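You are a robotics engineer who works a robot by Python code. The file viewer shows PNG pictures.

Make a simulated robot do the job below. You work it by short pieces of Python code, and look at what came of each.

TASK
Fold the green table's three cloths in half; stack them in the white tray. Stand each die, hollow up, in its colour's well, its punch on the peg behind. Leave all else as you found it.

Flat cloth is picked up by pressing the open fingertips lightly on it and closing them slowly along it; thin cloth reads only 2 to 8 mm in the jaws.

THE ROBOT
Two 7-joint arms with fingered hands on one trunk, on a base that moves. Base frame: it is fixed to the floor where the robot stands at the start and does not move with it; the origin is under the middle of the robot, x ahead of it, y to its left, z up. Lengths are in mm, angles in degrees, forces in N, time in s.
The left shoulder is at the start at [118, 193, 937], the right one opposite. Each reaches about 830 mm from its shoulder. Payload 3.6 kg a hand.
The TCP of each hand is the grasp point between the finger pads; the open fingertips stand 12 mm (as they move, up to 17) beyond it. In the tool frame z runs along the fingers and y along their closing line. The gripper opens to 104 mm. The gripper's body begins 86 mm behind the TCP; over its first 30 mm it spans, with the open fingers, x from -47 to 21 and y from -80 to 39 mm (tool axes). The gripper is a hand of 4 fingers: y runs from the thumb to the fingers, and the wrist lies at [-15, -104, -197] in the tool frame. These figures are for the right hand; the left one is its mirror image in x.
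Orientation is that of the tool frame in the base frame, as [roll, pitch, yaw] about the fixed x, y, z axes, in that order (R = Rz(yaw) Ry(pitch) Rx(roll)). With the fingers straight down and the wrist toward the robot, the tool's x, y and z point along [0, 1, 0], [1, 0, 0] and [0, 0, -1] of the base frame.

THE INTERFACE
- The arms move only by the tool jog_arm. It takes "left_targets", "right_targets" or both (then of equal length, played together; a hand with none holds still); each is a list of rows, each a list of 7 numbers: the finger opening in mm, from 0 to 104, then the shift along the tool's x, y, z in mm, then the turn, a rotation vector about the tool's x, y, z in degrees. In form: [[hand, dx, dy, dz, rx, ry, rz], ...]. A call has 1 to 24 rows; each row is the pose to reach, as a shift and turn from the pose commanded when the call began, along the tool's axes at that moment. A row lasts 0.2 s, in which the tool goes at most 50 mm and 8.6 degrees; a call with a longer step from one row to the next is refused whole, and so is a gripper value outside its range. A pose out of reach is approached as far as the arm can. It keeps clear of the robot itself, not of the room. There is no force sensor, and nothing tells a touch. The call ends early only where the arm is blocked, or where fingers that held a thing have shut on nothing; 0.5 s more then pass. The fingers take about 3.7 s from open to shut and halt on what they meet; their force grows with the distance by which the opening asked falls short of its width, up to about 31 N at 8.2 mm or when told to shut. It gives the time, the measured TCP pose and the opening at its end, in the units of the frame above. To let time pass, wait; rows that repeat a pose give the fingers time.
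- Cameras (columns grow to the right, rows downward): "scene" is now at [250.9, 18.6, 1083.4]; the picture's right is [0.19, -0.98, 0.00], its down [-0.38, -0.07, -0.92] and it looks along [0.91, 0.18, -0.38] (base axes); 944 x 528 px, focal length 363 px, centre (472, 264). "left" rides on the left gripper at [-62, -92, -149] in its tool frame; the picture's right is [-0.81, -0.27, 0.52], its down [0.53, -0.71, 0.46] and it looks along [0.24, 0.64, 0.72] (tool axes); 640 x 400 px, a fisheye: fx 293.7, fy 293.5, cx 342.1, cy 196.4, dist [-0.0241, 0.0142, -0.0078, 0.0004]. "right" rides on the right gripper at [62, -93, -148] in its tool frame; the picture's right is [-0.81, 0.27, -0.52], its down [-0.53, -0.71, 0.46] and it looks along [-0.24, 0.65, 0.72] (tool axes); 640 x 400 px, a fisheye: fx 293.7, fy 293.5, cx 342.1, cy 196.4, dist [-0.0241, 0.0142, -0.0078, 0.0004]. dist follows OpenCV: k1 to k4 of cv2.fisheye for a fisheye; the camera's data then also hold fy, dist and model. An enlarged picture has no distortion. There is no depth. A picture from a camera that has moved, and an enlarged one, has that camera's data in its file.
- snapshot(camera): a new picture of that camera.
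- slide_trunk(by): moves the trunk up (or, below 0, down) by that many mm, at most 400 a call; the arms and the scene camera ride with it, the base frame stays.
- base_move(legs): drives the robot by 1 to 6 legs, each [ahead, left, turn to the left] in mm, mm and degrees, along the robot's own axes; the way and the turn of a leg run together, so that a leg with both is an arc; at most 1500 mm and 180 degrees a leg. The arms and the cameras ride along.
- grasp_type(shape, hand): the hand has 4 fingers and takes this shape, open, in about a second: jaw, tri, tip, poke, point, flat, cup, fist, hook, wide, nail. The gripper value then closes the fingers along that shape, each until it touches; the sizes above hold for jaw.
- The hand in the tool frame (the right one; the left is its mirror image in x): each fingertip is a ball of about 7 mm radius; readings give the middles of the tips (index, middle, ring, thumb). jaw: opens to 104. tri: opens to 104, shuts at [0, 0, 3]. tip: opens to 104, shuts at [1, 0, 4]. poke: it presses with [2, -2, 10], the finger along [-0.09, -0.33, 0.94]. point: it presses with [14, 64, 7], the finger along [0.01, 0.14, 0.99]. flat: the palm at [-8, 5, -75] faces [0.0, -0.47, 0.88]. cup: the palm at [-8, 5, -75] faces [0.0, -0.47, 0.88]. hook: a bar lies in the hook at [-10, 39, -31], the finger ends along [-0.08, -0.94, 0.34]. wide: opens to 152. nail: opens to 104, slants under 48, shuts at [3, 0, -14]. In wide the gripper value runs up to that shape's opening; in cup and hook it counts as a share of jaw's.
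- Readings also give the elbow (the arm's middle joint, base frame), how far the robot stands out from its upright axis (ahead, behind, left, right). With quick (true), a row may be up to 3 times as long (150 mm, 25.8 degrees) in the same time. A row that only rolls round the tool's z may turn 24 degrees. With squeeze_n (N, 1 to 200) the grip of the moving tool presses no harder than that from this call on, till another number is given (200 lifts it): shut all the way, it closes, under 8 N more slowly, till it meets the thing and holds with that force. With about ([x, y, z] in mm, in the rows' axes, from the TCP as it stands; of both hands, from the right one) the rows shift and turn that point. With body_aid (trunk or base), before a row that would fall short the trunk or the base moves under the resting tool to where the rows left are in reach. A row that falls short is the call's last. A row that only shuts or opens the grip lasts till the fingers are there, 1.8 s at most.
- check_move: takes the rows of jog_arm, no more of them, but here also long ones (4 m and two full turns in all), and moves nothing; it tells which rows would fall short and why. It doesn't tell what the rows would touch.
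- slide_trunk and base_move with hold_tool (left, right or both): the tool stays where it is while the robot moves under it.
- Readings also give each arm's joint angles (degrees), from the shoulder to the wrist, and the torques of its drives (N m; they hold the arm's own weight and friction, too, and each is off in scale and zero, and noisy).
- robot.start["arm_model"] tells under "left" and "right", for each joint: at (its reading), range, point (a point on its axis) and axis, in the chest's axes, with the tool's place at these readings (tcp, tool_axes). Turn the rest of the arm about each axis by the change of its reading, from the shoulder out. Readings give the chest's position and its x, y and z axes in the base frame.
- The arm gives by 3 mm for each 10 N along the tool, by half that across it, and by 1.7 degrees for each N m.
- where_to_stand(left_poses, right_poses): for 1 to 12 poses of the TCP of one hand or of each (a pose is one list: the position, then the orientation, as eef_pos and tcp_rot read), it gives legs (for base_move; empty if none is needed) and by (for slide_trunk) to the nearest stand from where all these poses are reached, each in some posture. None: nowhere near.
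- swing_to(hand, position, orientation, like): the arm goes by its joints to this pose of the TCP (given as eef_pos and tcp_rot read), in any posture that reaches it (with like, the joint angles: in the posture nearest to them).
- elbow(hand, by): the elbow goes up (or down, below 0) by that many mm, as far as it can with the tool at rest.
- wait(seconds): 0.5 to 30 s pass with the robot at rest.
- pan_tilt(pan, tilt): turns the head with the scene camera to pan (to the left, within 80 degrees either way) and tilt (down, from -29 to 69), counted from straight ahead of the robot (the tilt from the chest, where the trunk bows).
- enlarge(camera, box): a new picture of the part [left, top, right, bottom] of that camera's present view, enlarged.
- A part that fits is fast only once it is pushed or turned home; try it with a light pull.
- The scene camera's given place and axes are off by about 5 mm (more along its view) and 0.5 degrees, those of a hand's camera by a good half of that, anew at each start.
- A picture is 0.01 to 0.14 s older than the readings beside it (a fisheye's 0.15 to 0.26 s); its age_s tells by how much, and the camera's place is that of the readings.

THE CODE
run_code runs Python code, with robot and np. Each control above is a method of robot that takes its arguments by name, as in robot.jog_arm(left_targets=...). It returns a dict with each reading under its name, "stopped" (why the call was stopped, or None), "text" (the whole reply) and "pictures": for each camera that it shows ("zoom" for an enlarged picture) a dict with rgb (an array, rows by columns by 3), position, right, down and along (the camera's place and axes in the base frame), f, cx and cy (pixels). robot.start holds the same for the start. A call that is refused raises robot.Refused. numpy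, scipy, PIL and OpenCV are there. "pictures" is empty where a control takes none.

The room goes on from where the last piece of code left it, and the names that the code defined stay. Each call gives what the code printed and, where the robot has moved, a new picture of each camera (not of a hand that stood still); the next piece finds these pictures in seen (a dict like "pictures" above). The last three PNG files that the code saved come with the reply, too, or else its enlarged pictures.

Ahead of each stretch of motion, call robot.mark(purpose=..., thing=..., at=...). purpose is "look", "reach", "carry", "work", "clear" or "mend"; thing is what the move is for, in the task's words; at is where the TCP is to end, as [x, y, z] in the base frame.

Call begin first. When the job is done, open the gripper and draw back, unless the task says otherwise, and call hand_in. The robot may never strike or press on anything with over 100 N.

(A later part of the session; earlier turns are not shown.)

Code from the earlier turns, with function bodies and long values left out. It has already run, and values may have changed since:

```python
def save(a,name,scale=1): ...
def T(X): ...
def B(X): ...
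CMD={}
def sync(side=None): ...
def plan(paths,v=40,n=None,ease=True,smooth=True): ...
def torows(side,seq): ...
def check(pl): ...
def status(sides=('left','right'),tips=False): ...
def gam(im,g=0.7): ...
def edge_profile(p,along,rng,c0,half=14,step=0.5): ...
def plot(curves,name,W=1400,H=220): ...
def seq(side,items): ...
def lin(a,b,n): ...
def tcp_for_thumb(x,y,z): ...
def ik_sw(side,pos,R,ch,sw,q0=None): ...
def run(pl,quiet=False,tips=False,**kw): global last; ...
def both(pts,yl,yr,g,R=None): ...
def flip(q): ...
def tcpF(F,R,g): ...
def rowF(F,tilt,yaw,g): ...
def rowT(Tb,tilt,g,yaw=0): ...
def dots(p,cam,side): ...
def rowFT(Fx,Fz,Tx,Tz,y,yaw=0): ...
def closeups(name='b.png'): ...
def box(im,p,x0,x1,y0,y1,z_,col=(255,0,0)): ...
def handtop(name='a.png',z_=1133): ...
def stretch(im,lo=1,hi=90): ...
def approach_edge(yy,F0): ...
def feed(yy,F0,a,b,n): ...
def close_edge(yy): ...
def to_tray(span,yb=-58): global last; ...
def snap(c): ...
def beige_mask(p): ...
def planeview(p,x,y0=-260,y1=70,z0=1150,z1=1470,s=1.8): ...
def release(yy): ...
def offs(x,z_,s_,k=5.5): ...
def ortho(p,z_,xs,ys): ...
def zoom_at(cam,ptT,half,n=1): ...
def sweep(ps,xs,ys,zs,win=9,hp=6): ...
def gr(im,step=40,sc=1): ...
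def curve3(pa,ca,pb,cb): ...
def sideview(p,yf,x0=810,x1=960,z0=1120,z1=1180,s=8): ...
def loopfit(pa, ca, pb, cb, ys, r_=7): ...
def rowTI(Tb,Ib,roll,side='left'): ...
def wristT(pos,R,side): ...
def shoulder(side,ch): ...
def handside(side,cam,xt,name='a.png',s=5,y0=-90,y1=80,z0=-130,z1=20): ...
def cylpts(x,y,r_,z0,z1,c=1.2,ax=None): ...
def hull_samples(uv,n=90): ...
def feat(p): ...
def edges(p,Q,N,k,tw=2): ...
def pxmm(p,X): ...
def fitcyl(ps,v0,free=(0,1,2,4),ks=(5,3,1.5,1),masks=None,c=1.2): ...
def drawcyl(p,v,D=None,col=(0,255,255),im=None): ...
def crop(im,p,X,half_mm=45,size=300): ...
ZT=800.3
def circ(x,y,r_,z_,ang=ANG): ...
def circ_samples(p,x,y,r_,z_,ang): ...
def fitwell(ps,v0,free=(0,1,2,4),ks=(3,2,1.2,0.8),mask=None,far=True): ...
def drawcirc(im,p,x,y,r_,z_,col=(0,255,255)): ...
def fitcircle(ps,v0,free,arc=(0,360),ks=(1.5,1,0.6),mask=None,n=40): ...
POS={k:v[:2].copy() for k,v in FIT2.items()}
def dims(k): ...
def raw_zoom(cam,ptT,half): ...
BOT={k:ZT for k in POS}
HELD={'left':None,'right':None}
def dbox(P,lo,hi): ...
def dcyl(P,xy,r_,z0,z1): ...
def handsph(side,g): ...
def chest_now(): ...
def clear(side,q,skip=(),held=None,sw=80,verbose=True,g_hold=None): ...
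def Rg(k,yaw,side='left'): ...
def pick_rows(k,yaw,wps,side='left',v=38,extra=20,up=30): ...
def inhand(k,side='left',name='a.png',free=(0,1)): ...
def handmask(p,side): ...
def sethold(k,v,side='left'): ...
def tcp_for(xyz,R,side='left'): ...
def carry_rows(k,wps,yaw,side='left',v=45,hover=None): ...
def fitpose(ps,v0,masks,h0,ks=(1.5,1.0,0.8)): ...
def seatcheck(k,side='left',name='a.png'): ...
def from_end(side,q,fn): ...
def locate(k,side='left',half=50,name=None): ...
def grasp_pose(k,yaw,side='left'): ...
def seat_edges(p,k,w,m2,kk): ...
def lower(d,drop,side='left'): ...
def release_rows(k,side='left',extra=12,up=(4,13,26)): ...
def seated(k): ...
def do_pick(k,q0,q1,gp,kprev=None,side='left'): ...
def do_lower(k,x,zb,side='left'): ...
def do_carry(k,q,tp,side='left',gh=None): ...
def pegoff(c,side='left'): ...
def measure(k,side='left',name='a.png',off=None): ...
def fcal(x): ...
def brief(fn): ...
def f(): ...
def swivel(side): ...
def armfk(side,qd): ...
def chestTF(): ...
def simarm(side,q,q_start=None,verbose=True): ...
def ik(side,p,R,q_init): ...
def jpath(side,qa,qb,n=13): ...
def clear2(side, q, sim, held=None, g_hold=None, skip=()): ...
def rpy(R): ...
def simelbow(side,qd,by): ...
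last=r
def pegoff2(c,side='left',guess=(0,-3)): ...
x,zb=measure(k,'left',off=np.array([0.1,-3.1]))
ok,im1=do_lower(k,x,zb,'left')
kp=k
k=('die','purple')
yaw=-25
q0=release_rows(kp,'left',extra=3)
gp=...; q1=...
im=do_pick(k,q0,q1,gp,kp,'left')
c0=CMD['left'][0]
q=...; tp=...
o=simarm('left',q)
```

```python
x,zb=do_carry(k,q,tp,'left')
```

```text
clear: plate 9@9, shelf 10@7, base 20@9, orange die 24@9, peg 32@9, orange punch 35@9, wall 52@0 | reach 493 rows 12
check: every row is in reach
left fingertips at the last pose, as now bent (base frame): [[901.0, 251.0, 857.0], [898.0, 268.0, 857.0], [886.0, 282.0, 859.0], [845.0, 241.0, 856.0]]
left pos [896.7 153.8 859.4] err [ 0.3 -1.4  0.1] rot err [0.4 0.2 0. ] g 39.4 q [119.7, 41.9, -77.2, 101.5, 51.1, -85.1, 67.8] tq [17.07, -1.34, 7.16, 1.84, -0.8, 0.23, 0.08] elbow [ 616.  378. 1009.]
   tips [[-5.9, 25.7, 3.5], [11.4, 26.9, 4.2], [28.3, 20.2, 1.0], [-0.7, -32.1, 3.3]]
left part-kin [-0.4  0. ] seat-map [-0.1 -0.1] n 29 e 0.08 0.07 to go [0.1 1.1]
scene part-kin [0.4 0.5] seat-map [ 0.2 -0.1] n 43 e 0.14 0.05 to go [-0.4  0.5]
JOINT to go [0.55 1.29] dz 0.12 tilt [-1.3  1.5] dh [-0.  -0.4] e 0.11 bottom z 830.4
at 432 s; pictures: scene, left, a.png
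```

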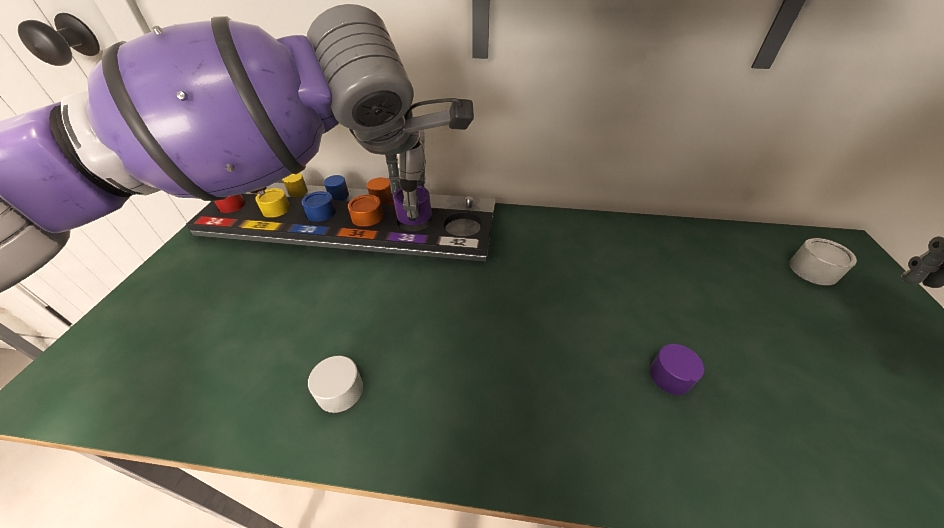

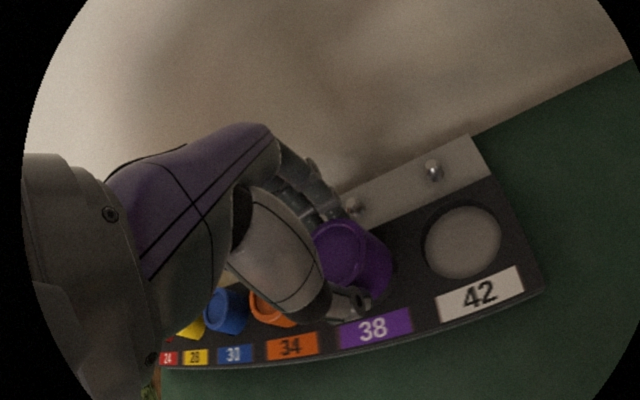

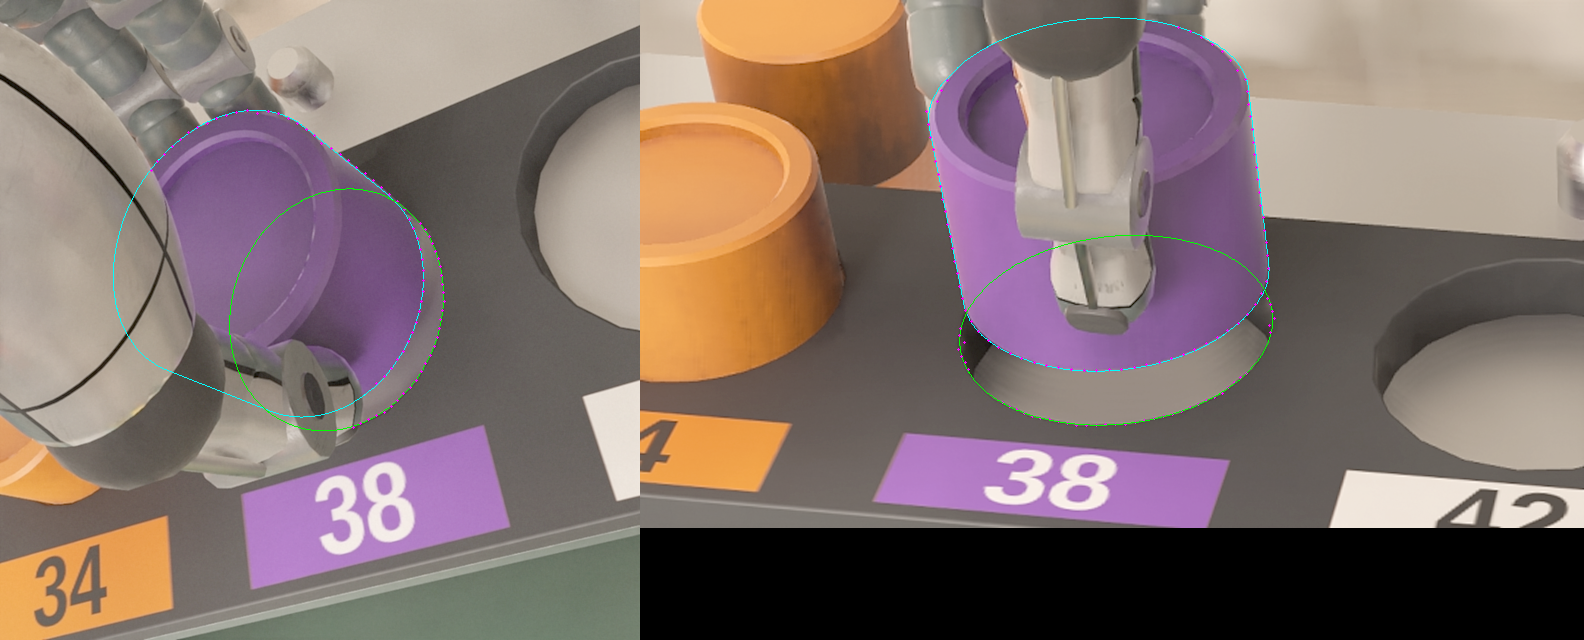

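```python
ok,im1=do_lower(k,np.array([0.3,1.1]),zb,'left'); print(ok); save(im1,'a.png')
```

```text
left pos [897.  154.2 839.8] err [ 0.4 -2.   0.7] rot err [0.4 0.2 0. ] g 39.4 q [117.6, 42.1, -77.8, 101.6, 49.0, -83.4, 68.6] tq [16.16, -0.61, 7.3, 1.71, -0.75, 0.29, 0.06] elbow [ 615.  379. 1000.]
   tips [[-5.9, 25.7, 3.5], [11.4, 26.9, 4.2], [28.3, 20.2, 1.0], [-0.7, -32.1, 3.3]]
lowered: arm gave [ 0.1 -0.6  0.6] slip in hand [-0.  -0.4]
True
at 433 s; pictures: scene, left, a.png
```

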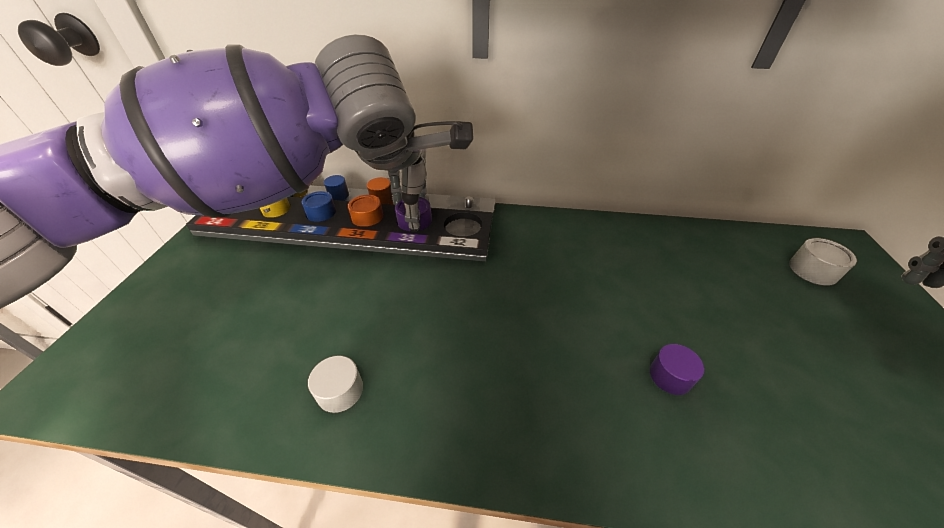

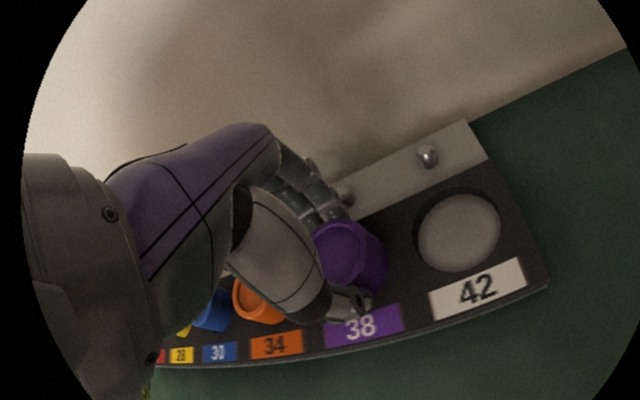

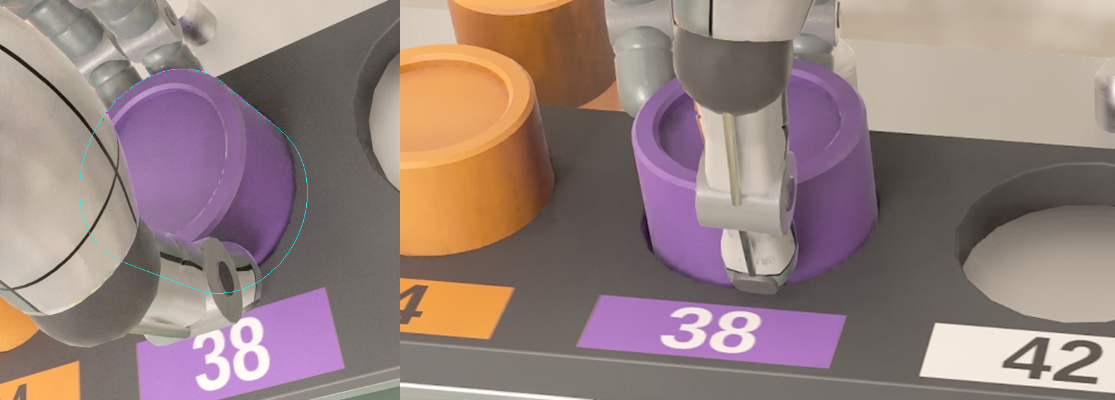

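```python
kp=k; q0=release_rows(kp,'left',extra=10,up=(4,13,24))
k=('punch','purple'); POS[k]=locate(k,'scene',40)
yaw=-45
q1,gp=from_end('left',q0,lambda:pick_rows(k,yaw,[(np.array([855,120,866.]),Rg(k,3)),(np.array([765,-20,872.]),Rg(k,yaw*0.6)),(np.array([705,-130,866.]),Rg(k,yaw))],side='left',v=48,up=26))
r0_=clear('left',q0,skip=[kp],sw=78); res=clear('left',q1,skip=[k],sw=78); o=simarm('left',q0+q1,verbose=False); clear2('left',q0+q1,o); print(len(q0),len(q1),o[-1][0].round(0),o[-1][1].round(0))
if min(v_[0] for v_ in res.values())>6 and min(v_[0] for v_ in r0_.values())>4:
    im=do_pick(k,q0,q1,gp,kp,'left'); save(im,'a.png')
    c0=CMD['left'][0]
    q,tp=carry_rows(k,[(c0+[0,3,24],Rg(k,yaw)),(np.array([760,-60,860.]),Rg(k,-15)),(np.array([860,50,859.]),Rg(k,35)),(np.array([943,110,858.])
    ,Rg(k,58))],60,side='left',v=48,hover=np.array([0,0,-2.]))
    clear('left',q,held=HELD['left'],g_hold=last['left_gripper_width'],sw=78); o=simarm('left',q); clear2('left',q,o)
```

```text
('punch', 'purple') scene d [0.1 0. ] 0.12
clear: plate 7@0, shelf 11@6, peg 12@0, base 18@0, orange punch 20@0, orange die 24@3, wall 50@0 | reach 424 rows 7
clear: purple die 9@0, shelf 11@0, orange die 31@0, plate 31@0, peg 38@0, orange punch 42@0, base 42@0 | reach 414 rows 17
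  forearm-shelf (11.2, 7, 0)
7 17 [116.  10. -83. 114.  51. -76.  61.] [672. 218. 980.]
clear: purple die 2@0, plate 7@0, shelf 11@6, peg 12@0, base 18@0, orange punch 20@0, orange die 24@3 | reach 424 rows 24
check: every row is in reach
left fingertips at the last pose, as now bent (base frame): [[724.0, -109.0, 823.0], [736.0, -96.0, 822.0], [741.0, -78.0, 824.0], [683.0, -68.0, 821.0]]
left pos [ 694.2 -163.6  825.5] err [-0.8 -1.2 -0.3] rot err [-0.  -0.1 -0.1] g 30.3 q [116.6, 10.3, -83.9, 114.4, 50.8, -75.4, 61.6] tq [14.41, -2.21, 6.83, 1.95, -0.55, 0.28, 0.07] elbow [672. 218. 982.]
   tips [[-6.4, 21.3, 4.3], [10.3, 20.8, 4.4], [28.9, 14.2, -0.1], [-1.3, -28.4, 2.5]]
grip fit 0.05 moved [-2.4  1.7]
in hand [ 3.7 -5.5 24.9]
clear: peg 8@16, wall 11@17, plate 11@15, shelf 12@14, purple die 13@14, orange punch 17@17, base 22@17 | reach 531 rows 18
[118.  10. -82. 115.  53. -76.  61.] [674. 219. 990.] [ 634.  -65. 1032.]
[120.  15. -80. 119.  52. -85.  73.] [ 672.  246. 1002.] [ 637.  -37. 1051.]
[120.  23. -80. 117.  50. -94.  85.] [ 663.  285. 1004.] [ 670.   -1. 1052.]
[ 120.   23.  -79.  110.   48. -104.   97.] [ 663.  285. 1005.] [ 707.    2. 1052.]
[ 121.   20.  -79.   93.   46. -110.  105.] [ 667.  272. 1008.] [ 782.   10. 1051.]
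[ 123.   17.  -80.   68.   44. -106.  103.] [ 671.  254. 1017.] [ 874.   50. 1050.]
[ 123.   20.  -80.   68.   44. -104.  101.] [ 668.  269. 1017.] [ 882.   77. 1050.]
  forearm-shelf (9.3, 14, 2)
at 441 s; pictures: scene, left, a.png
```

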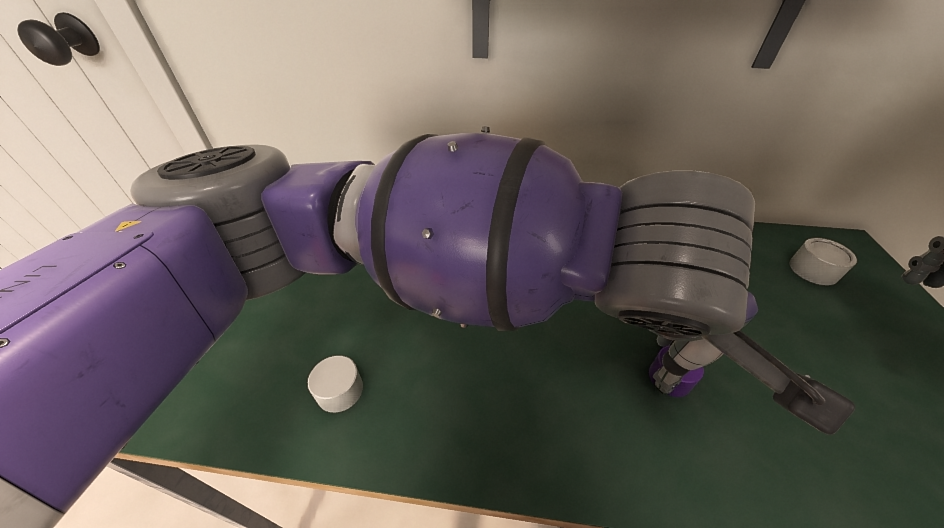

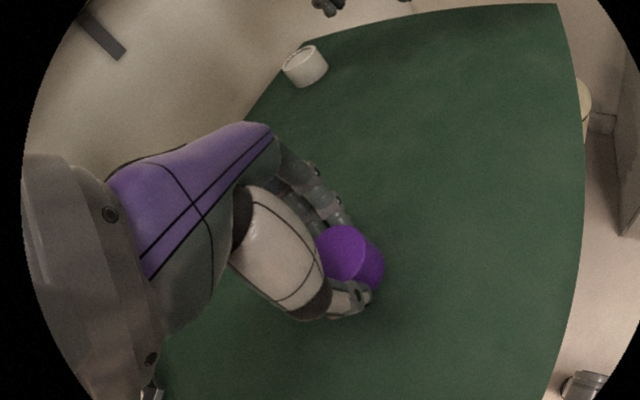

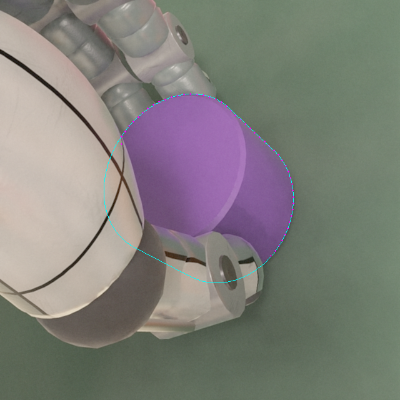

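```python
def pegoff(c,side='left'):
    off,imo=pegoff2(c,side); save(imo,'b.png'); return off
q,tp=carry_rows(k,[(c0+[0,3,24],Rg(k,yaw)),(np.array([760,-55,859.]),Rg(k,-18)),(np.array([865,52,858.]),Rg(k,28)),(np.array([943,110,857.5]),Rg(k,57))],60,side='left',v=48,hover=np.array([0,0,-2.]))
o=simarm('left',q,verbose=False); clear2('left',q,o); print(min(x_[0][5] for x_ in o))
x,zb=do_carry(k,q,tp,'left')
```

```text
forearm-shelf (10.0, 15, 2)
-107.26307023951122
clear: peg 8@14, shelf 10@14, wall 11@17, plate 11@14, purple die 13@14, orange punch 17@17, base 22@14 | reach 531 rows 20
check: every row is in reach
left fingertips at the last pose, as now bent (base frame): [[951.0, 279.0, 855.0], [936.0, 286.0, 854.0], [917.0, 286.0, 857.0], [927.0, 236.0, 854.0]]
left pos [959.8 159.8 858.3] err [ 0.  -1.2  0.7] rot err [ 0.3 -0.1 -0.3] g 30.4 q [122.8, 19.7, -79.8, 67.8, 44.0, -104.3, 101.0] tq [18.85, -0.85, 5.73, 2.11, -0.83, -0.17, 0.08] elbow [ 668.  268. 1018.]
   tips [[-6.4, 21.3, 4.3], [10.3, 20.8, 4.4], [28.9, 14.2, -0.1], [-0.4, -27.9, 3.2]]
white peg top off [-0.1  -2.66] 0.02
left part-kin [ 0.3 -0.1] seat-map [-0.1 -2.7] n 0 e 0.12 0.0 to go [-0.4 -1.5]
scene part-kin [1.3 2.6] seat-map [8.  1.2] n 30 e 0.1 0.23 to go [ 6.6 -0.3]
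JOINT to go [-0.94 -3.2 ] dz -4.37 tilt [ 1.1 -3.1] dh [2.9 0.1] e 0.18 bottom z 828.7
at 445 s; pictures: scene, left, b.png, a.png
```

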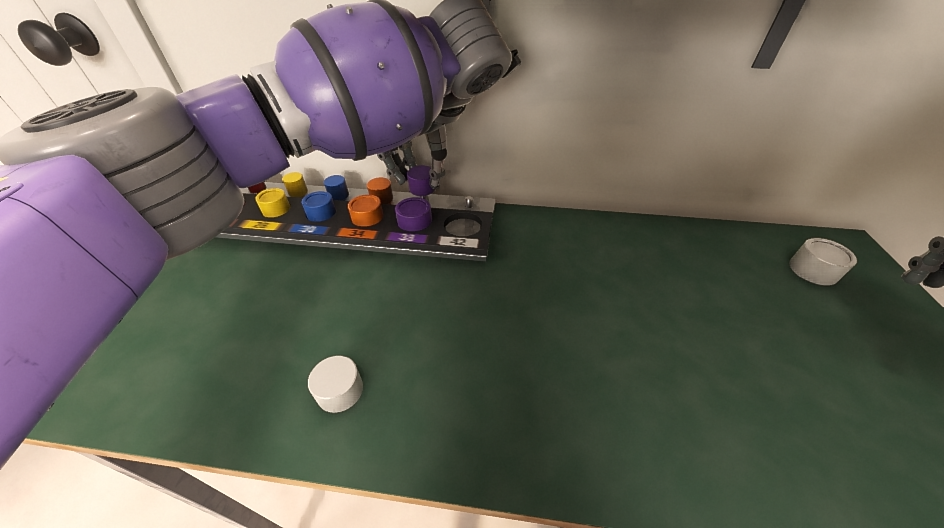

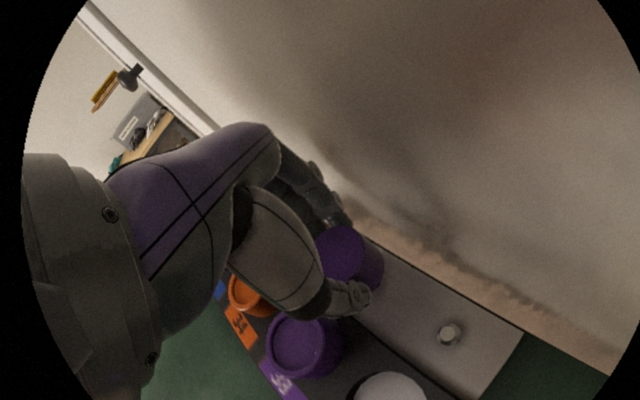

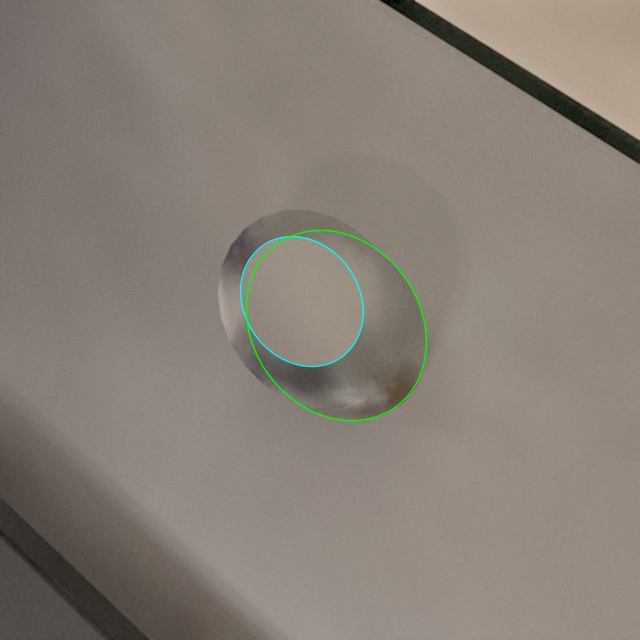

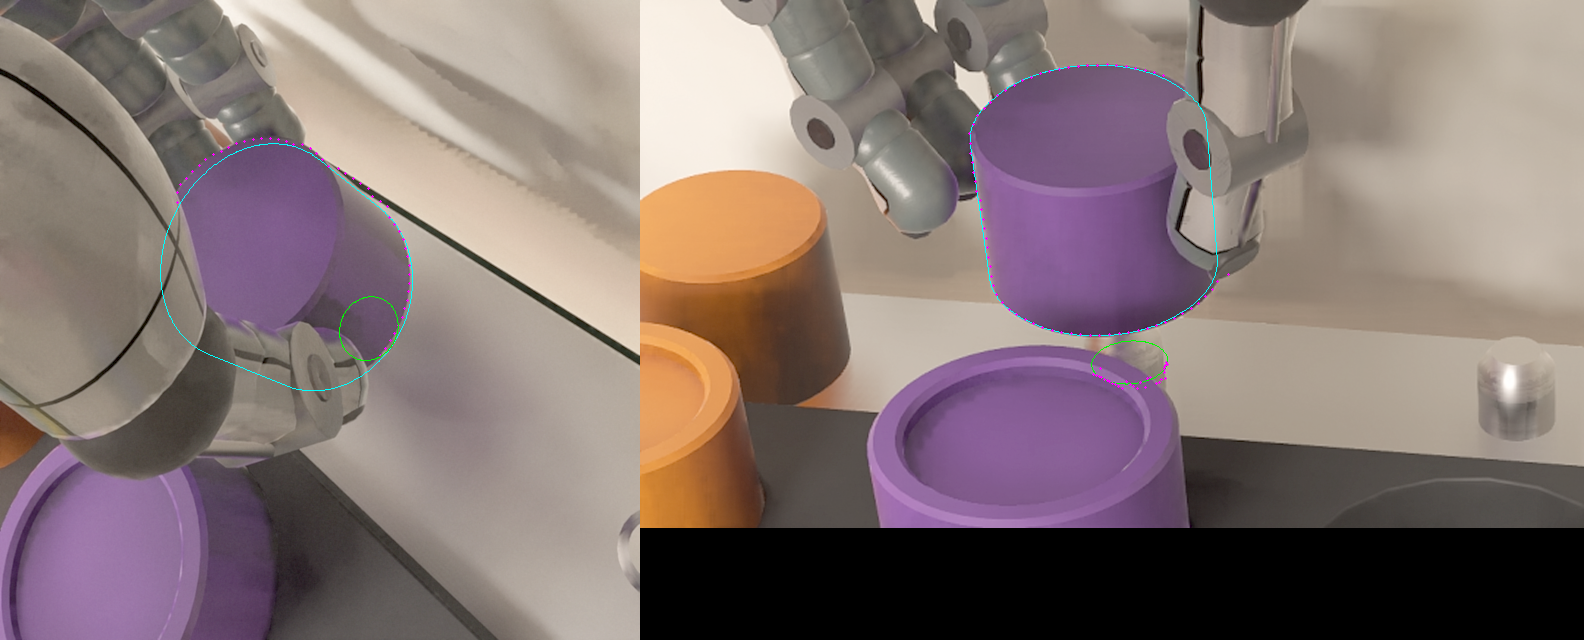

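```python
ok,im1=do_lower(k,np.array([-0.6,-1.55]),833.6,'left'); print(ok); save(im1,'a.png')
```

```text
left pos [959.1 157.5 834.6] err [-0.  -1.9  0.4] rot err [ 0.4 -0.1 -0.3] g 30.8 q [120.3, 19.5, -80.2, 67.9, 42.6, -103.0, 102.4] tq [19.18, -0.86, 5.7, 2.15, -0.76, -0.07, 0.06] elbow [ 668.  267. 1005.]
   tips [[-6.4, 21.3, 4.3], [10.3, 20.8, 4.4], [28.9, 14.2, -0.1], [-1.2, -28.5, 2.6]]
lowered: arm gave [-0.  -0.7 -0.3] slip in hand [ 0.5 -0.6]
True
at 447 s; pictures: scene, left, a.png
```

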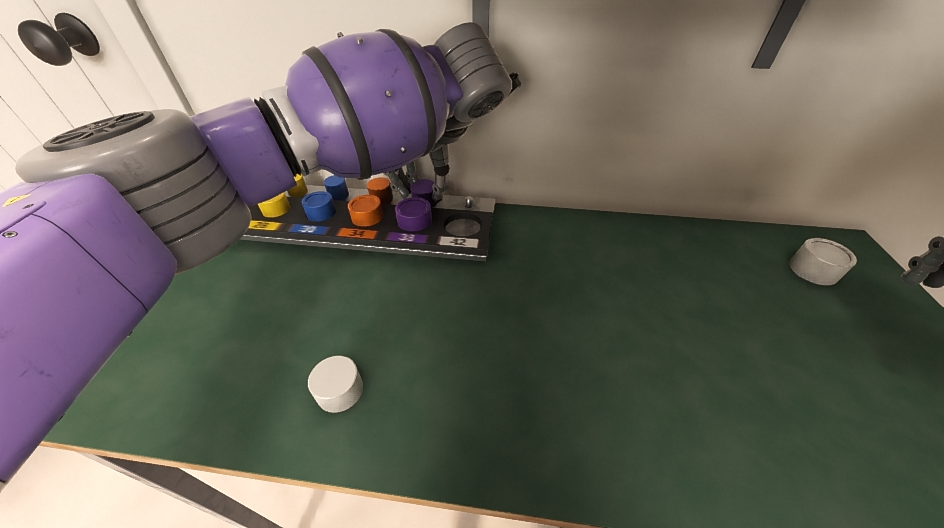

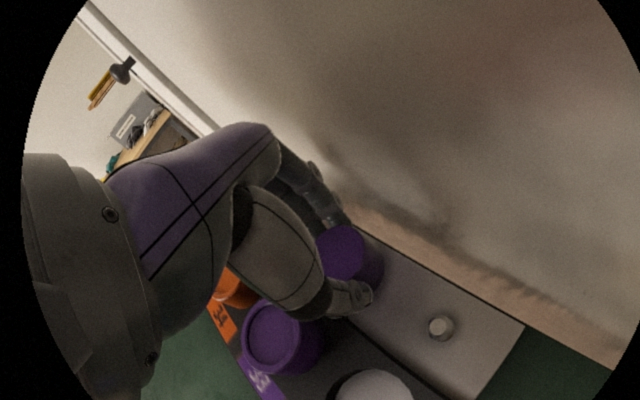

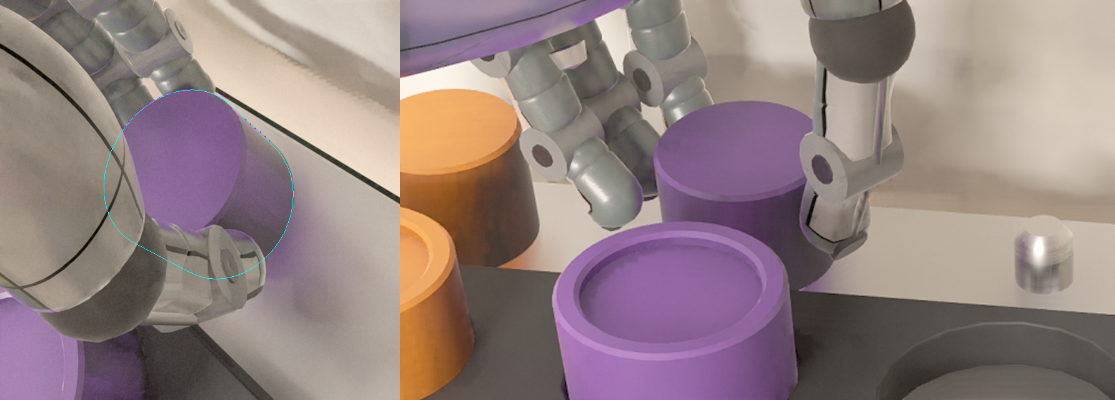

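```python
kp=k; q0=release_rows(kp,'left',extra=1,up=(4,13,25))
kw=('punch','white'); POS[kw]=locate(kw,'scene',40)
yw=-80
gpw,Rw=grasp_pose(kw,yw,'left')
q1=from_end('left',q0,lambda:plan({'left':([(np.array([940,112,859.]),Rg(kw,53)),(np.array([860,70,858.]),Rg(kw,22)),(np.array([750,110,864.]),Rg(kw,-28)),(gpw+[0,0,40],Rw)],[(0,CMD['left'][2]),(0.3,CMD['left'][2]),(1,65)])},v=48)['left'])
r0_=clear('left',q0,skip=[kp],sw=80); res=clear('left',q1,sw=80); o=simarm('left',q0+q1); clear2('left',q0+q1,o); print(len(q0),len(q1))
print(check({'left':(q0+q1)[::2]+[q1[-1],(gpw,Rw,65)]})['text'][:150])
save(np.zeros((8,8,3),np.uint8),'a.png')
```

```text
('punch', 'white') scene d [-0.   0.7] 0.08
clear: orange punch 3@0, plate 9@1, wall 11@0, shelf 11@4, base 13@0, peg 15@0, purple die 21@0 | reach 530 rows 5
clear: purple punch 8@1, shelf 9@1, purple die 10@3, wall 15@0, white punch 23@16, peg 24@1, plate 26@5 | reach 527 rows 21
[ 120.   20.  -80.   68.   43. -103.  103.] [ 668.  268. 1005.] [ 881.   73. 1027.]
[ 123.   19.  -79.   68.   44. -105.  101.] [ 669.  267. 1017.] [ 880.   72. 1052.]
[ 121.   22.  -79.   87.   45. -105.   99.] [ 665.  280. 1010.] [ 810.   33. 1051.]
[119.  36. -78. 115.  49. -94.  84.] [ 633.  353. 1005.] [ 717.   80. 1051.]
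[117.  56. -74. 130.  62. -73.  55.] [ 563.  435. 1008.] [ 669.  170. 1056.]
[115.  72. -71. 134.  90. -59.  10.] [ 488.  481. 1017.] [ 647.  242. 1058.]
[113.  80. -69. 134. 113. -63. -27.] [ 447.  495. 1023.] [ 639.  282. 1058.]
[112.  81. -69. 134. 114. -63. -29.] [ 445.  496. 1023.] [ 639.  283. 1058.]
  forearm-shelf (9.4, 6, 2)
5 21
check: every row is in reach
left fingertips at the last pose, as now bent (base frame): [[612.0, 214.0, 823.0], [628.0, 219.0, 822.0], [642.0, 230.0, 825.0], [603.0, 262.0, 822.0]]
every row is in reach
left fingertips at the last pose, as now bent (base frame): [[612.0, 214.0, 823.0], [628.0, 219.0, 822.0], [642.0, 230.0, 825.0]
at 447 s; pictures: scene, a.png
```

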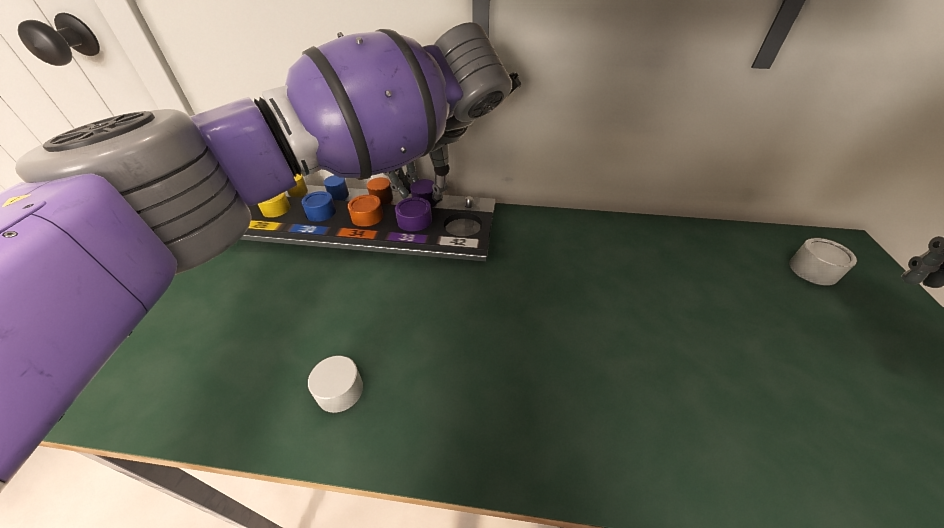

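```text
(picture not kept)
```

```python
q1=from_end('left',q0,lambda:plan({'left':([(np.array([940,112,859.]),Rg(kw,53)),(np.array([860,70,858.]),Rg(kw,22)),(np.array([770,100,863.]),Rg(kw,-15)),(np.array([715,150,868.]),Rg(kw,-38))],[(0,CMD['left'][2]),(0.35,CMD['left'][2]),(1,65)])},v=48)['left'])
res=clear('left',q1,sw=80)
robot.mark(purpose='clear',thing='purple punch',at=B(q1[-1][0]).tolist())
run({'left':q0+q1})
k=('die','white'); POS[k]=locate(k,'scene',40)
qa=np.array(last['right_joint angles']); print(qa)
qb0=qa.copy(); qb0[0]+=165; qb0[1]=180-qb0[1]; qb0[2]-=165
Bp=np.array([785,-385,886.]); RB=Rg(k,-8,'right')
qb=ik('right',Bp,RB,qb0)[0]
jp=jpath('right',qa,qb); print(qb.round(0),[tuple(x[0].round(0).astype(int).tolist()) for x in jp[::2]])
res=clear('right',[(x[0],x[1],75) for x in jp],sw=92)
save(np.zeros((8,8,3),np.uint8),'a.png')
```

```text
clear: purple punch 8@1, shelf 9@1, purple die 10@3, wall 15@0, peg 24@1, plate 26@5, orange punch 28@0 | reach 527 rows 16
left pos [714.8 149.  868.2] err [-0.2 -1.   0.2] rot err [ 0.1  0.  -0.2] g 64.5 q [115.5, 71.7, -71.2, 135.2, 78.2, -62.3, 29.4] tq [9.6, -0.16, 6.13, 0.55, -0.22, 0.5, 0.08] elbow [ 491.  480. 1017.]
('die', 'white') scene d [-0.2  0.7] 0.1
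[-28.9  87.7  75.9 123.1  70.3 -69.5  41.6]
[135.  85. -90. 115.  70. -67.  41.] [(744, -385, 887), (749, -387, 882), (755, -384, 878), (764, -379, 875), (772, -375, 876), (780, -376, 880), (785, -385, 886)]
clear: white die 43@10, shelf 88@12, wall 157@12, plate 410@10, base 416@10, peg 468@9, white punch 475@9 | reach 372 rows 13
at 452 s; pictures: scene, left, a.png
```

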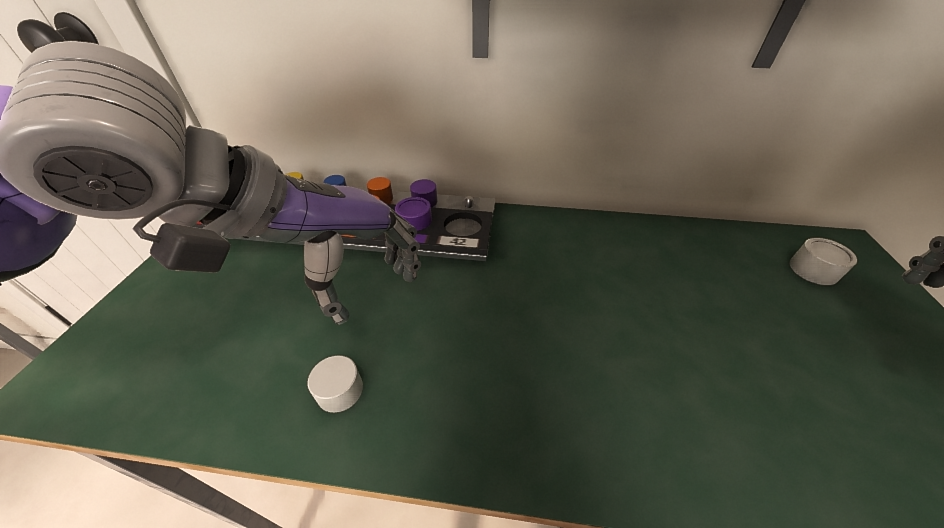

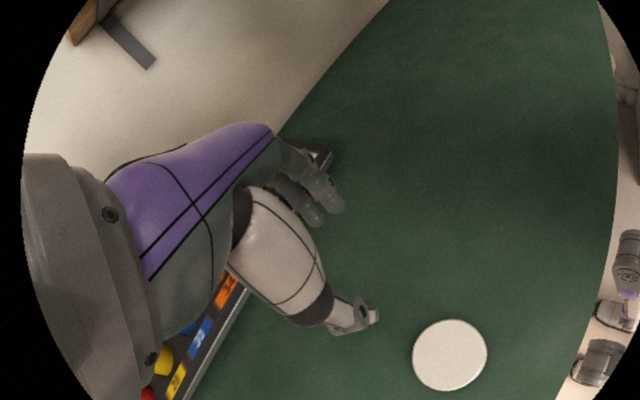

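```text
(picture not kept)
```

```python
gp,Rk=grasp_pose(k,-8,'right')
robot.mark(purpose='reach',thing='white die',at=B(gp).tolist())
try:
    r=robot.swing_to(hand='right',position=B(Bp).tolist(),orientation=rpy(RB),like=qb.tolist()); last=r
    CMD['right']=[Bp.copy(),RB.copy(),74]; print(r['stopped'],r['clock']); status(['right','left'],True)
except robot.Refused as e: print('refused',e)
```

```text
None 457.6
right pos [ 785.6 -384.6  887.5] err [0.6 0.4 1.5] rot err [ 0.1 -0.3 -0. ] g 75.1 q [-30.5, 95.0, 74.7, 115.2, 70.4, -65.9, 41.8] tq [15.4, 3.97, -0.71, -0.66, -0.33, 0.56, 0.12] elbow [ 411. -500. 1047.]
   tips [[5.9, 43.5, 5.0], [-12.2, 42.7, 4.4], [-28.1, 44.1, 1.1], [0.3, -43.8, 3.3]]
left pos [715.1 148.9 868.2] err [ 0.1 -1.1  0.2] rot err [ 0.1  0.  -0.1] g 64.5 q [117.6, 71.8, -73.9, 135.1, 78.1, -61.5, 29.7] tq [7.3, 0.19, 6.9, 1.0, -0.32, 0.55, 0.06] elbow [ 491.  480. 1022.]
   tips [[-6.1, 38.9, 4.0], [11.1, 40.0, 4.3], [28.0, 40.4, 0.0], [-0.1, -40.2, 2.8]]
at 458 s; pictures: scene, right
```

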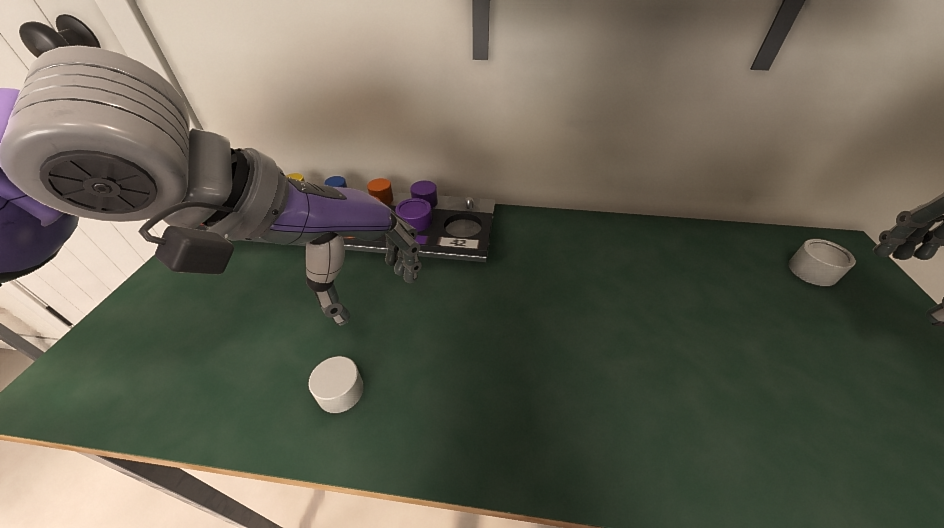

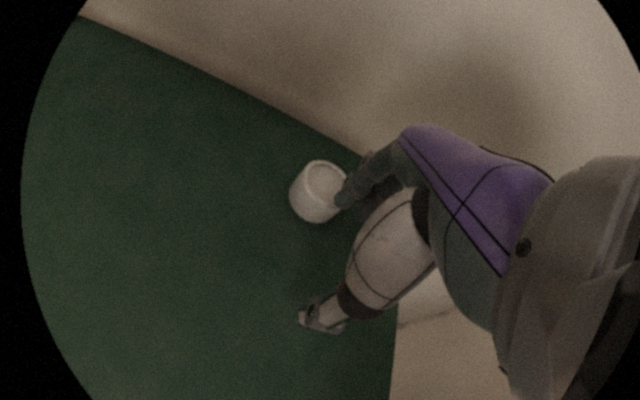

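```python
print(r['text'])
r2=robot.snapshot(camera='right')
print({kk:r2[kk] for kk in r2 if 'right_joint' in kk or kk=='clock'})
print(locate(k,'scene',40),POS[k])
save(np.zeros((8,8,3),np.uint8),'a.png')
```

```text
clock: 457.6
left_eef_pos: [694.8, 225.3, 868.2]
left_tcp_rot: [178.1, 2.9, 58.1]
left_gripper_width: 64.5
left_shape: jaw
left_fingertips: [[-6.1, 38.9, 4.0], [11.1, 40.0, 4.3], [28.0, 40.4, 0.0], [-0.1, -40.2, 2.8]]
left_joint angles: [117.6, 71.8, -73.9, 135.1, 78.1, -61.5, 29.7]
left_joint torques: [7.3, 0.19, 6.9, 1.0, -0.32, 0.55, 0.06]
left_elbow: [436.0, 530.0, 1022.0]
right_eef_pos: [822.5, -297.5, 887.5]
right_tcp_rot: [178.2, -0.1, 88.2]
right_gripper_width: 75.1
right_shape: jaw
right_fingertips: [[5.9, 43.5, 5.0], [-12.2, 42.7, 4.4], [-28.1, 44.1, 1.1], [0.3, -43.8, 3.3]]
right_joint angles: [-30.5, 95.0, 74.7, 115.2, 70.4, -65.9, 41.8]
right_joint torques: [15.4, 3.97, -0.71, -0.66, -0.33, 0.56, 0.12]
right_elbow: [463.0, -453.0, 1047.0]
trunk travel left (down, up): [-259.0, 277.0]
robot x, y, heading: [264.9, 28.7, 5.8]
stands out: [590.0, 290.0, 550.0, 560.0]
chest position: [343.9, 38.4, 1043.8]
chest axes: [[0.8025, 0.079, -0.5915], [-0.098, 0.9952, -0.0001], [0.5886, 0.058, 0.8063]]
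head pan, tilt: [8.1, 43.9]
{}
('die', 'white') scene d [-0.4  0.8] 0.2
[ 879.12 -385.82] [ 879.54 -386.58]
at 458 s; pictures: a.png
```

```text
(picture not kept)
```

```python
POS[k]=0.5*(np.array(locate(k,'right',45))+np.array([879.3,-386.2]))
yaw=-8
q1,gp=pick_rows(k,yaw,[(np.array([835,-386,868.]),Rg(k,yaw,'right'))],side='right',v=40,up=26)
res=clear('right',q1,skip=[k],sw=100); o=simarm('right',q1); clear2('right',q1,o)
print(check({'right':q1})['text'][:40])
save(np.zeros((8,8,3),np.uint8),'a.png')
```

```text
('die', 'white') right d [ 2.6 -0.7] 0.22
clear: shelf 47@2, wall 60@3, plate 366@6, base 370@6, peg 423@6, purple die 447@6, purple punch 469@6 | reach 455 rows 8
[-33. 100.  73. 109.  70. -62.  42.] [ 438. -494. 1054.] [ 706. -385. 1068.]
[-35. 106.  72. 101.  71. -58.  41.] [ 467. -485. 1060.] [ 739. -386. 1058.]
[-37. 112.  72.  93.  73. -55.  39.] [ 496. -472. 1063.] [ 772. -385. 1050.]
[-39. 112.  71.  93.  72. -54.  40.] [ 497. -472. 1060.] [ 772. -385. 1040.]
[-39. 112.  71.  93.  71. -52.  41.] [ 497. -472. 1058.] [ 772. -385. 1031.]
[-40. 112.  71.  93.  70. -52.  41.] [ 498. -472. 1057.] [ 772. -385. 1025.]
[-40. 112.  71.  93.  70. -52.  41.] [ 498. -472. 1056.] [ 772. -385. 1024.]
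[-40. 112.  71.  93.  70. -52.  41.] [ 498. -472. 1056.] [ 772. -385. 1024.]
[-40. 112.  71.  93.  70. -52.  41.] [ 498. -472. 1056.] [ 772. -385. 1024.]
  forearm-shelf (46.6, 2, 0)
check: every row is in reach
right fingertips at the last pose, as now bent (base frame): [[963.0, -285.0, 826.0], [961.0, -303.0, 827.0], [961.0, -319.0, 830.0], [875.0, -288.0, 825.0]]
every row is in reach
right fingertips a
at 458 s; pictures: scene, a.png
```

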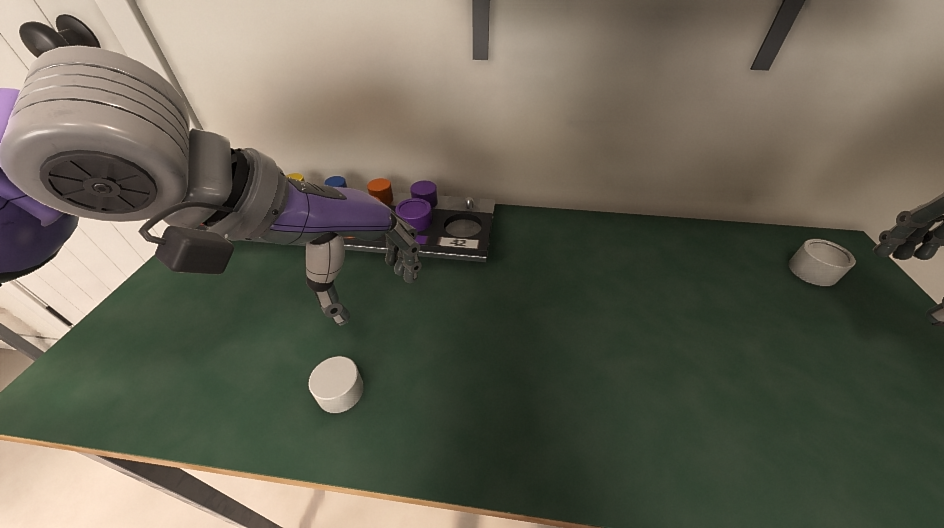

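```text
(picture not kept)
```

```python
im=do_pick(k,[],q1,gp,None,'right'); save(im,'a.png')
c0=CMD['right'][0]; Rr=Rg(k,15,'right')
tp=tcp_for(np.array([795,-80,ZT+0.0]),Rr,'right'); print(tp)
qd_=plan({'right':([(c0+[-4,4,18],Rg(k,yaw,'right')),(np.array([825,-290,856.]),Rg(k,0,'right')),(np.array([798,-130,856.]),Rg(k,13,'right')),(tp+[0,0,14],Rr)],0)},v=45)['right']+[(tp+[0,0,5],Rr,0),(tp+[0,0,1],Rr,0),(tp,Rr,0)]
res=clear('right',qd_,held=HELD['right'],g_hold=last['right_gripper_width'],sw=100)
o=simarm('right',qd_); clear2('right',qd_,o); txt=check({'right':qd_})['text']
```

```text
clear: shelf 47@2, wall 60@3, plate 366@6, base 370@6, peg 423@6, purple die 447@6, purple punch 469@6 | reach 455 rows 8
check: every row is in reach
right fingertips at the last pose, as now bent (base frame): [[963.0, -285.0, 826.0], [961.0, -303.0, 827.0], [961.0, -319.0, 830.0], [875.0, -288.0, 825.0]]
right pos [ 881.5 -386.7  829.8] err [-0.9 -1.4  0.1] rot err [-0.  -0.1 -0.1] g 43.6 q [-46.7, 110.8, 80.2, 93.7, 68.6, -54.7, 40.0] tq [12.44, 1.05, 8.16, -1.04, -0.21, 0.55, 0.07] elbow [ 496. -474. 1040.]
   tips [[7.3, 27.3, 4.6], [-11.0, 28.8, 4.7], [-27.9, 22.3, 1.1], [0.0, -33.6, 3.3]]
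grip fit 0.05 moved [-3. -1.]
in hand [-1.6 -4.4 29.4]
[798.1  -77.48 829.79]
clear: shelf 39@3, wall 69@0, plate 100@14, base 102@14, peg 176@14, purple die 191@14, purple punch 219@14 | reach 452 rows 15
[-45. 111.  81.  94.  69. -56.  40.] [ 495. -475. 1044.] [ 770. -383. 1036.]
[-44. 109.  81. 102.  69. -59.  42.] [ 485. -479. 1046.] [ 749. -362. 1047.]
[-43. 109.  82. 116.  65. -63.  51.] [ 487. -478. 1049.] [ 713. -296. 1050.]
[-43. 116.  82. 123.  63. -66.  58.] [ 520. -460. 1054.] [ 698. -232. 1050.]
[-44. 127.  83. 124.  61. -68.  64.] [ 568. -425. 1061.] [ 695. -165. 1050.]
[-45. 134.  83. 122.  59. -69.  69.] [ 595. -397. 1060.] [ 696. -127. 1040.]
[-47. 135.  82. 122.  57. -68.  70.] [ 600. -392. 1055.] [ 696. -120. 1029.]
[-47. 136.  82. 122.  56. -68.  70.] [ 601. -392. 1052.] [ 696. -120. 1024.]
[-47. 136.  82. 122.  56. -68.  70.] [ 601. -392. 1052.] [ 696. -120. 1024.]
  forearm-shelf (38.9, 3, 0)
check: every row is in reach
right fingertips at the last pose, as now bent (base frame): [[825.0, 24.0, 827.0], [833.0, 8.0, 827.0], [833.0, -10.0, 829.0], [771.0, -4.0, 826.0]]
at 462 s; pictures: scene, right, a.png
```

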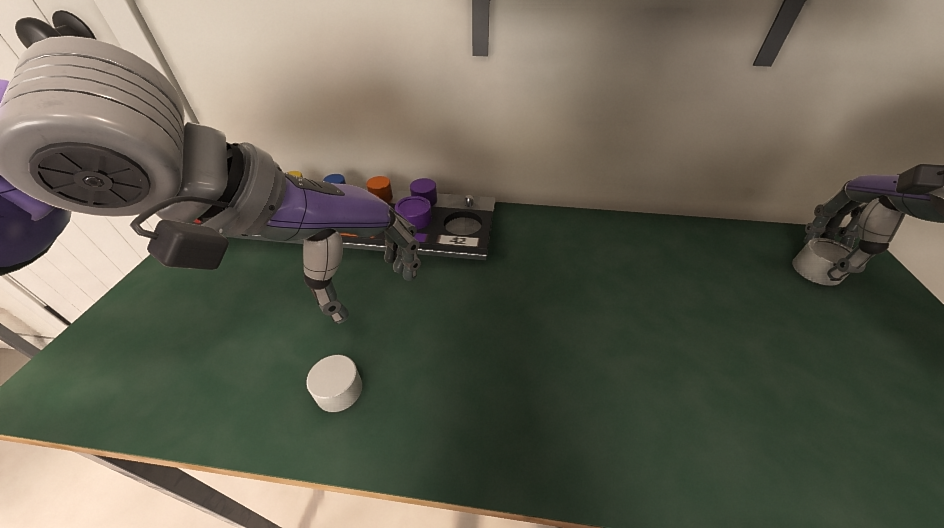

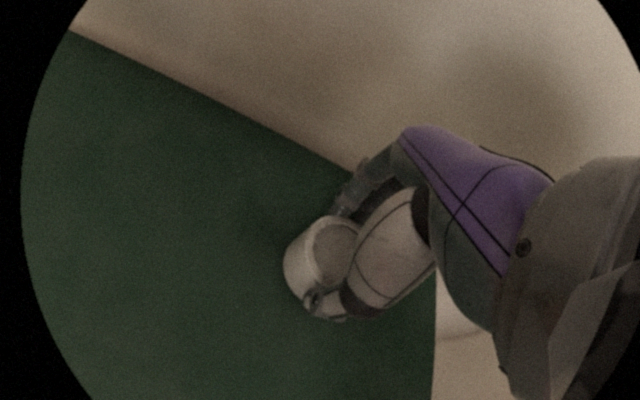

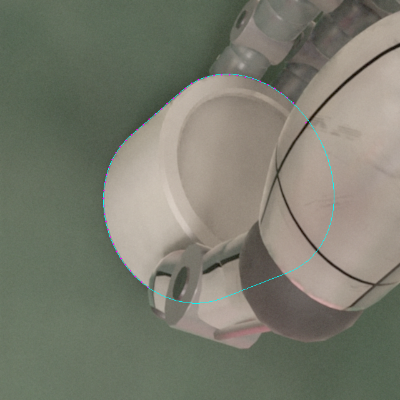

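```python
robot.mark(purpose='carry',thing='white die',at=B(tp).tolist())
run({'right':qd_},tips=True)
p,v,e,D=inhand(k,'right'); print(v,e)
vv=v[:2].copy()
q0=release_rows(k,'right',extra=14); POS[k]=vv; BOT[k]=ZT
q1=from_end('right',q0,lambda:plan({'right':([(np.array([785,-130,878.]),Rg(k,12,'right')),(np.array([745,-260,892.]),Rg(k,4,'right')),(np.array([715,-360,900.]),Rg(k,0,'right'))],[(0,CMD['right'][2]),(1,80)])},v=45)['right'])
res=clear('right',q0+q1,skip=[k],sw=100); clear('right',q1,sw=100)
txt=check({'right':q0+q1})['text']
save(drawcyl(p,v,D[0]),'a.png')
```

```text
right pos [798.4 -78.6 830.4] err [ 0.3 -1.1  0.6] rot err [ 0.1  0.1 -0.3] g 43.9 q [-46.7, 135.4, 81.4, 122.0, 56.1, -68.0, 70.7] tq [13.46, 0.41, 8.05, -0.73, -0.52, 0.2, 0.11] elbow [ 600. -393. 1053.]
   tips [[3.9, 26.7, 4.3], [-10.7, 27.8, 3.9], [-27.9, 22.3, 1.1], [1.0, -33.2, 2.9]]
[794.64 -81.26  27.   800.91 836.61   0.     0.  ] 0.07430609726882866
clear: shelf 62@9, plate 97@0, base 100@0, wall 142@0, peg 170@0, purple die 189@0, purple punch 216@0 | reach 342 rows 18
clear: white die 19@0, shelf 62@1, plate 116@0, base 120@0, wall 146@0, peg 185@0, purple die 202@0 | reach 338 rows 10
check: every row is in reach
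right fingertips at the last pose, as now bent (base frame): [[776.0, -274.0, 897.0], [778.0, -290.0, 897.0], [774.0, -308.0, 899.0], [715.0, -285.0, 896.0]]
at 466 s; pictures: scene, right, a.png
```

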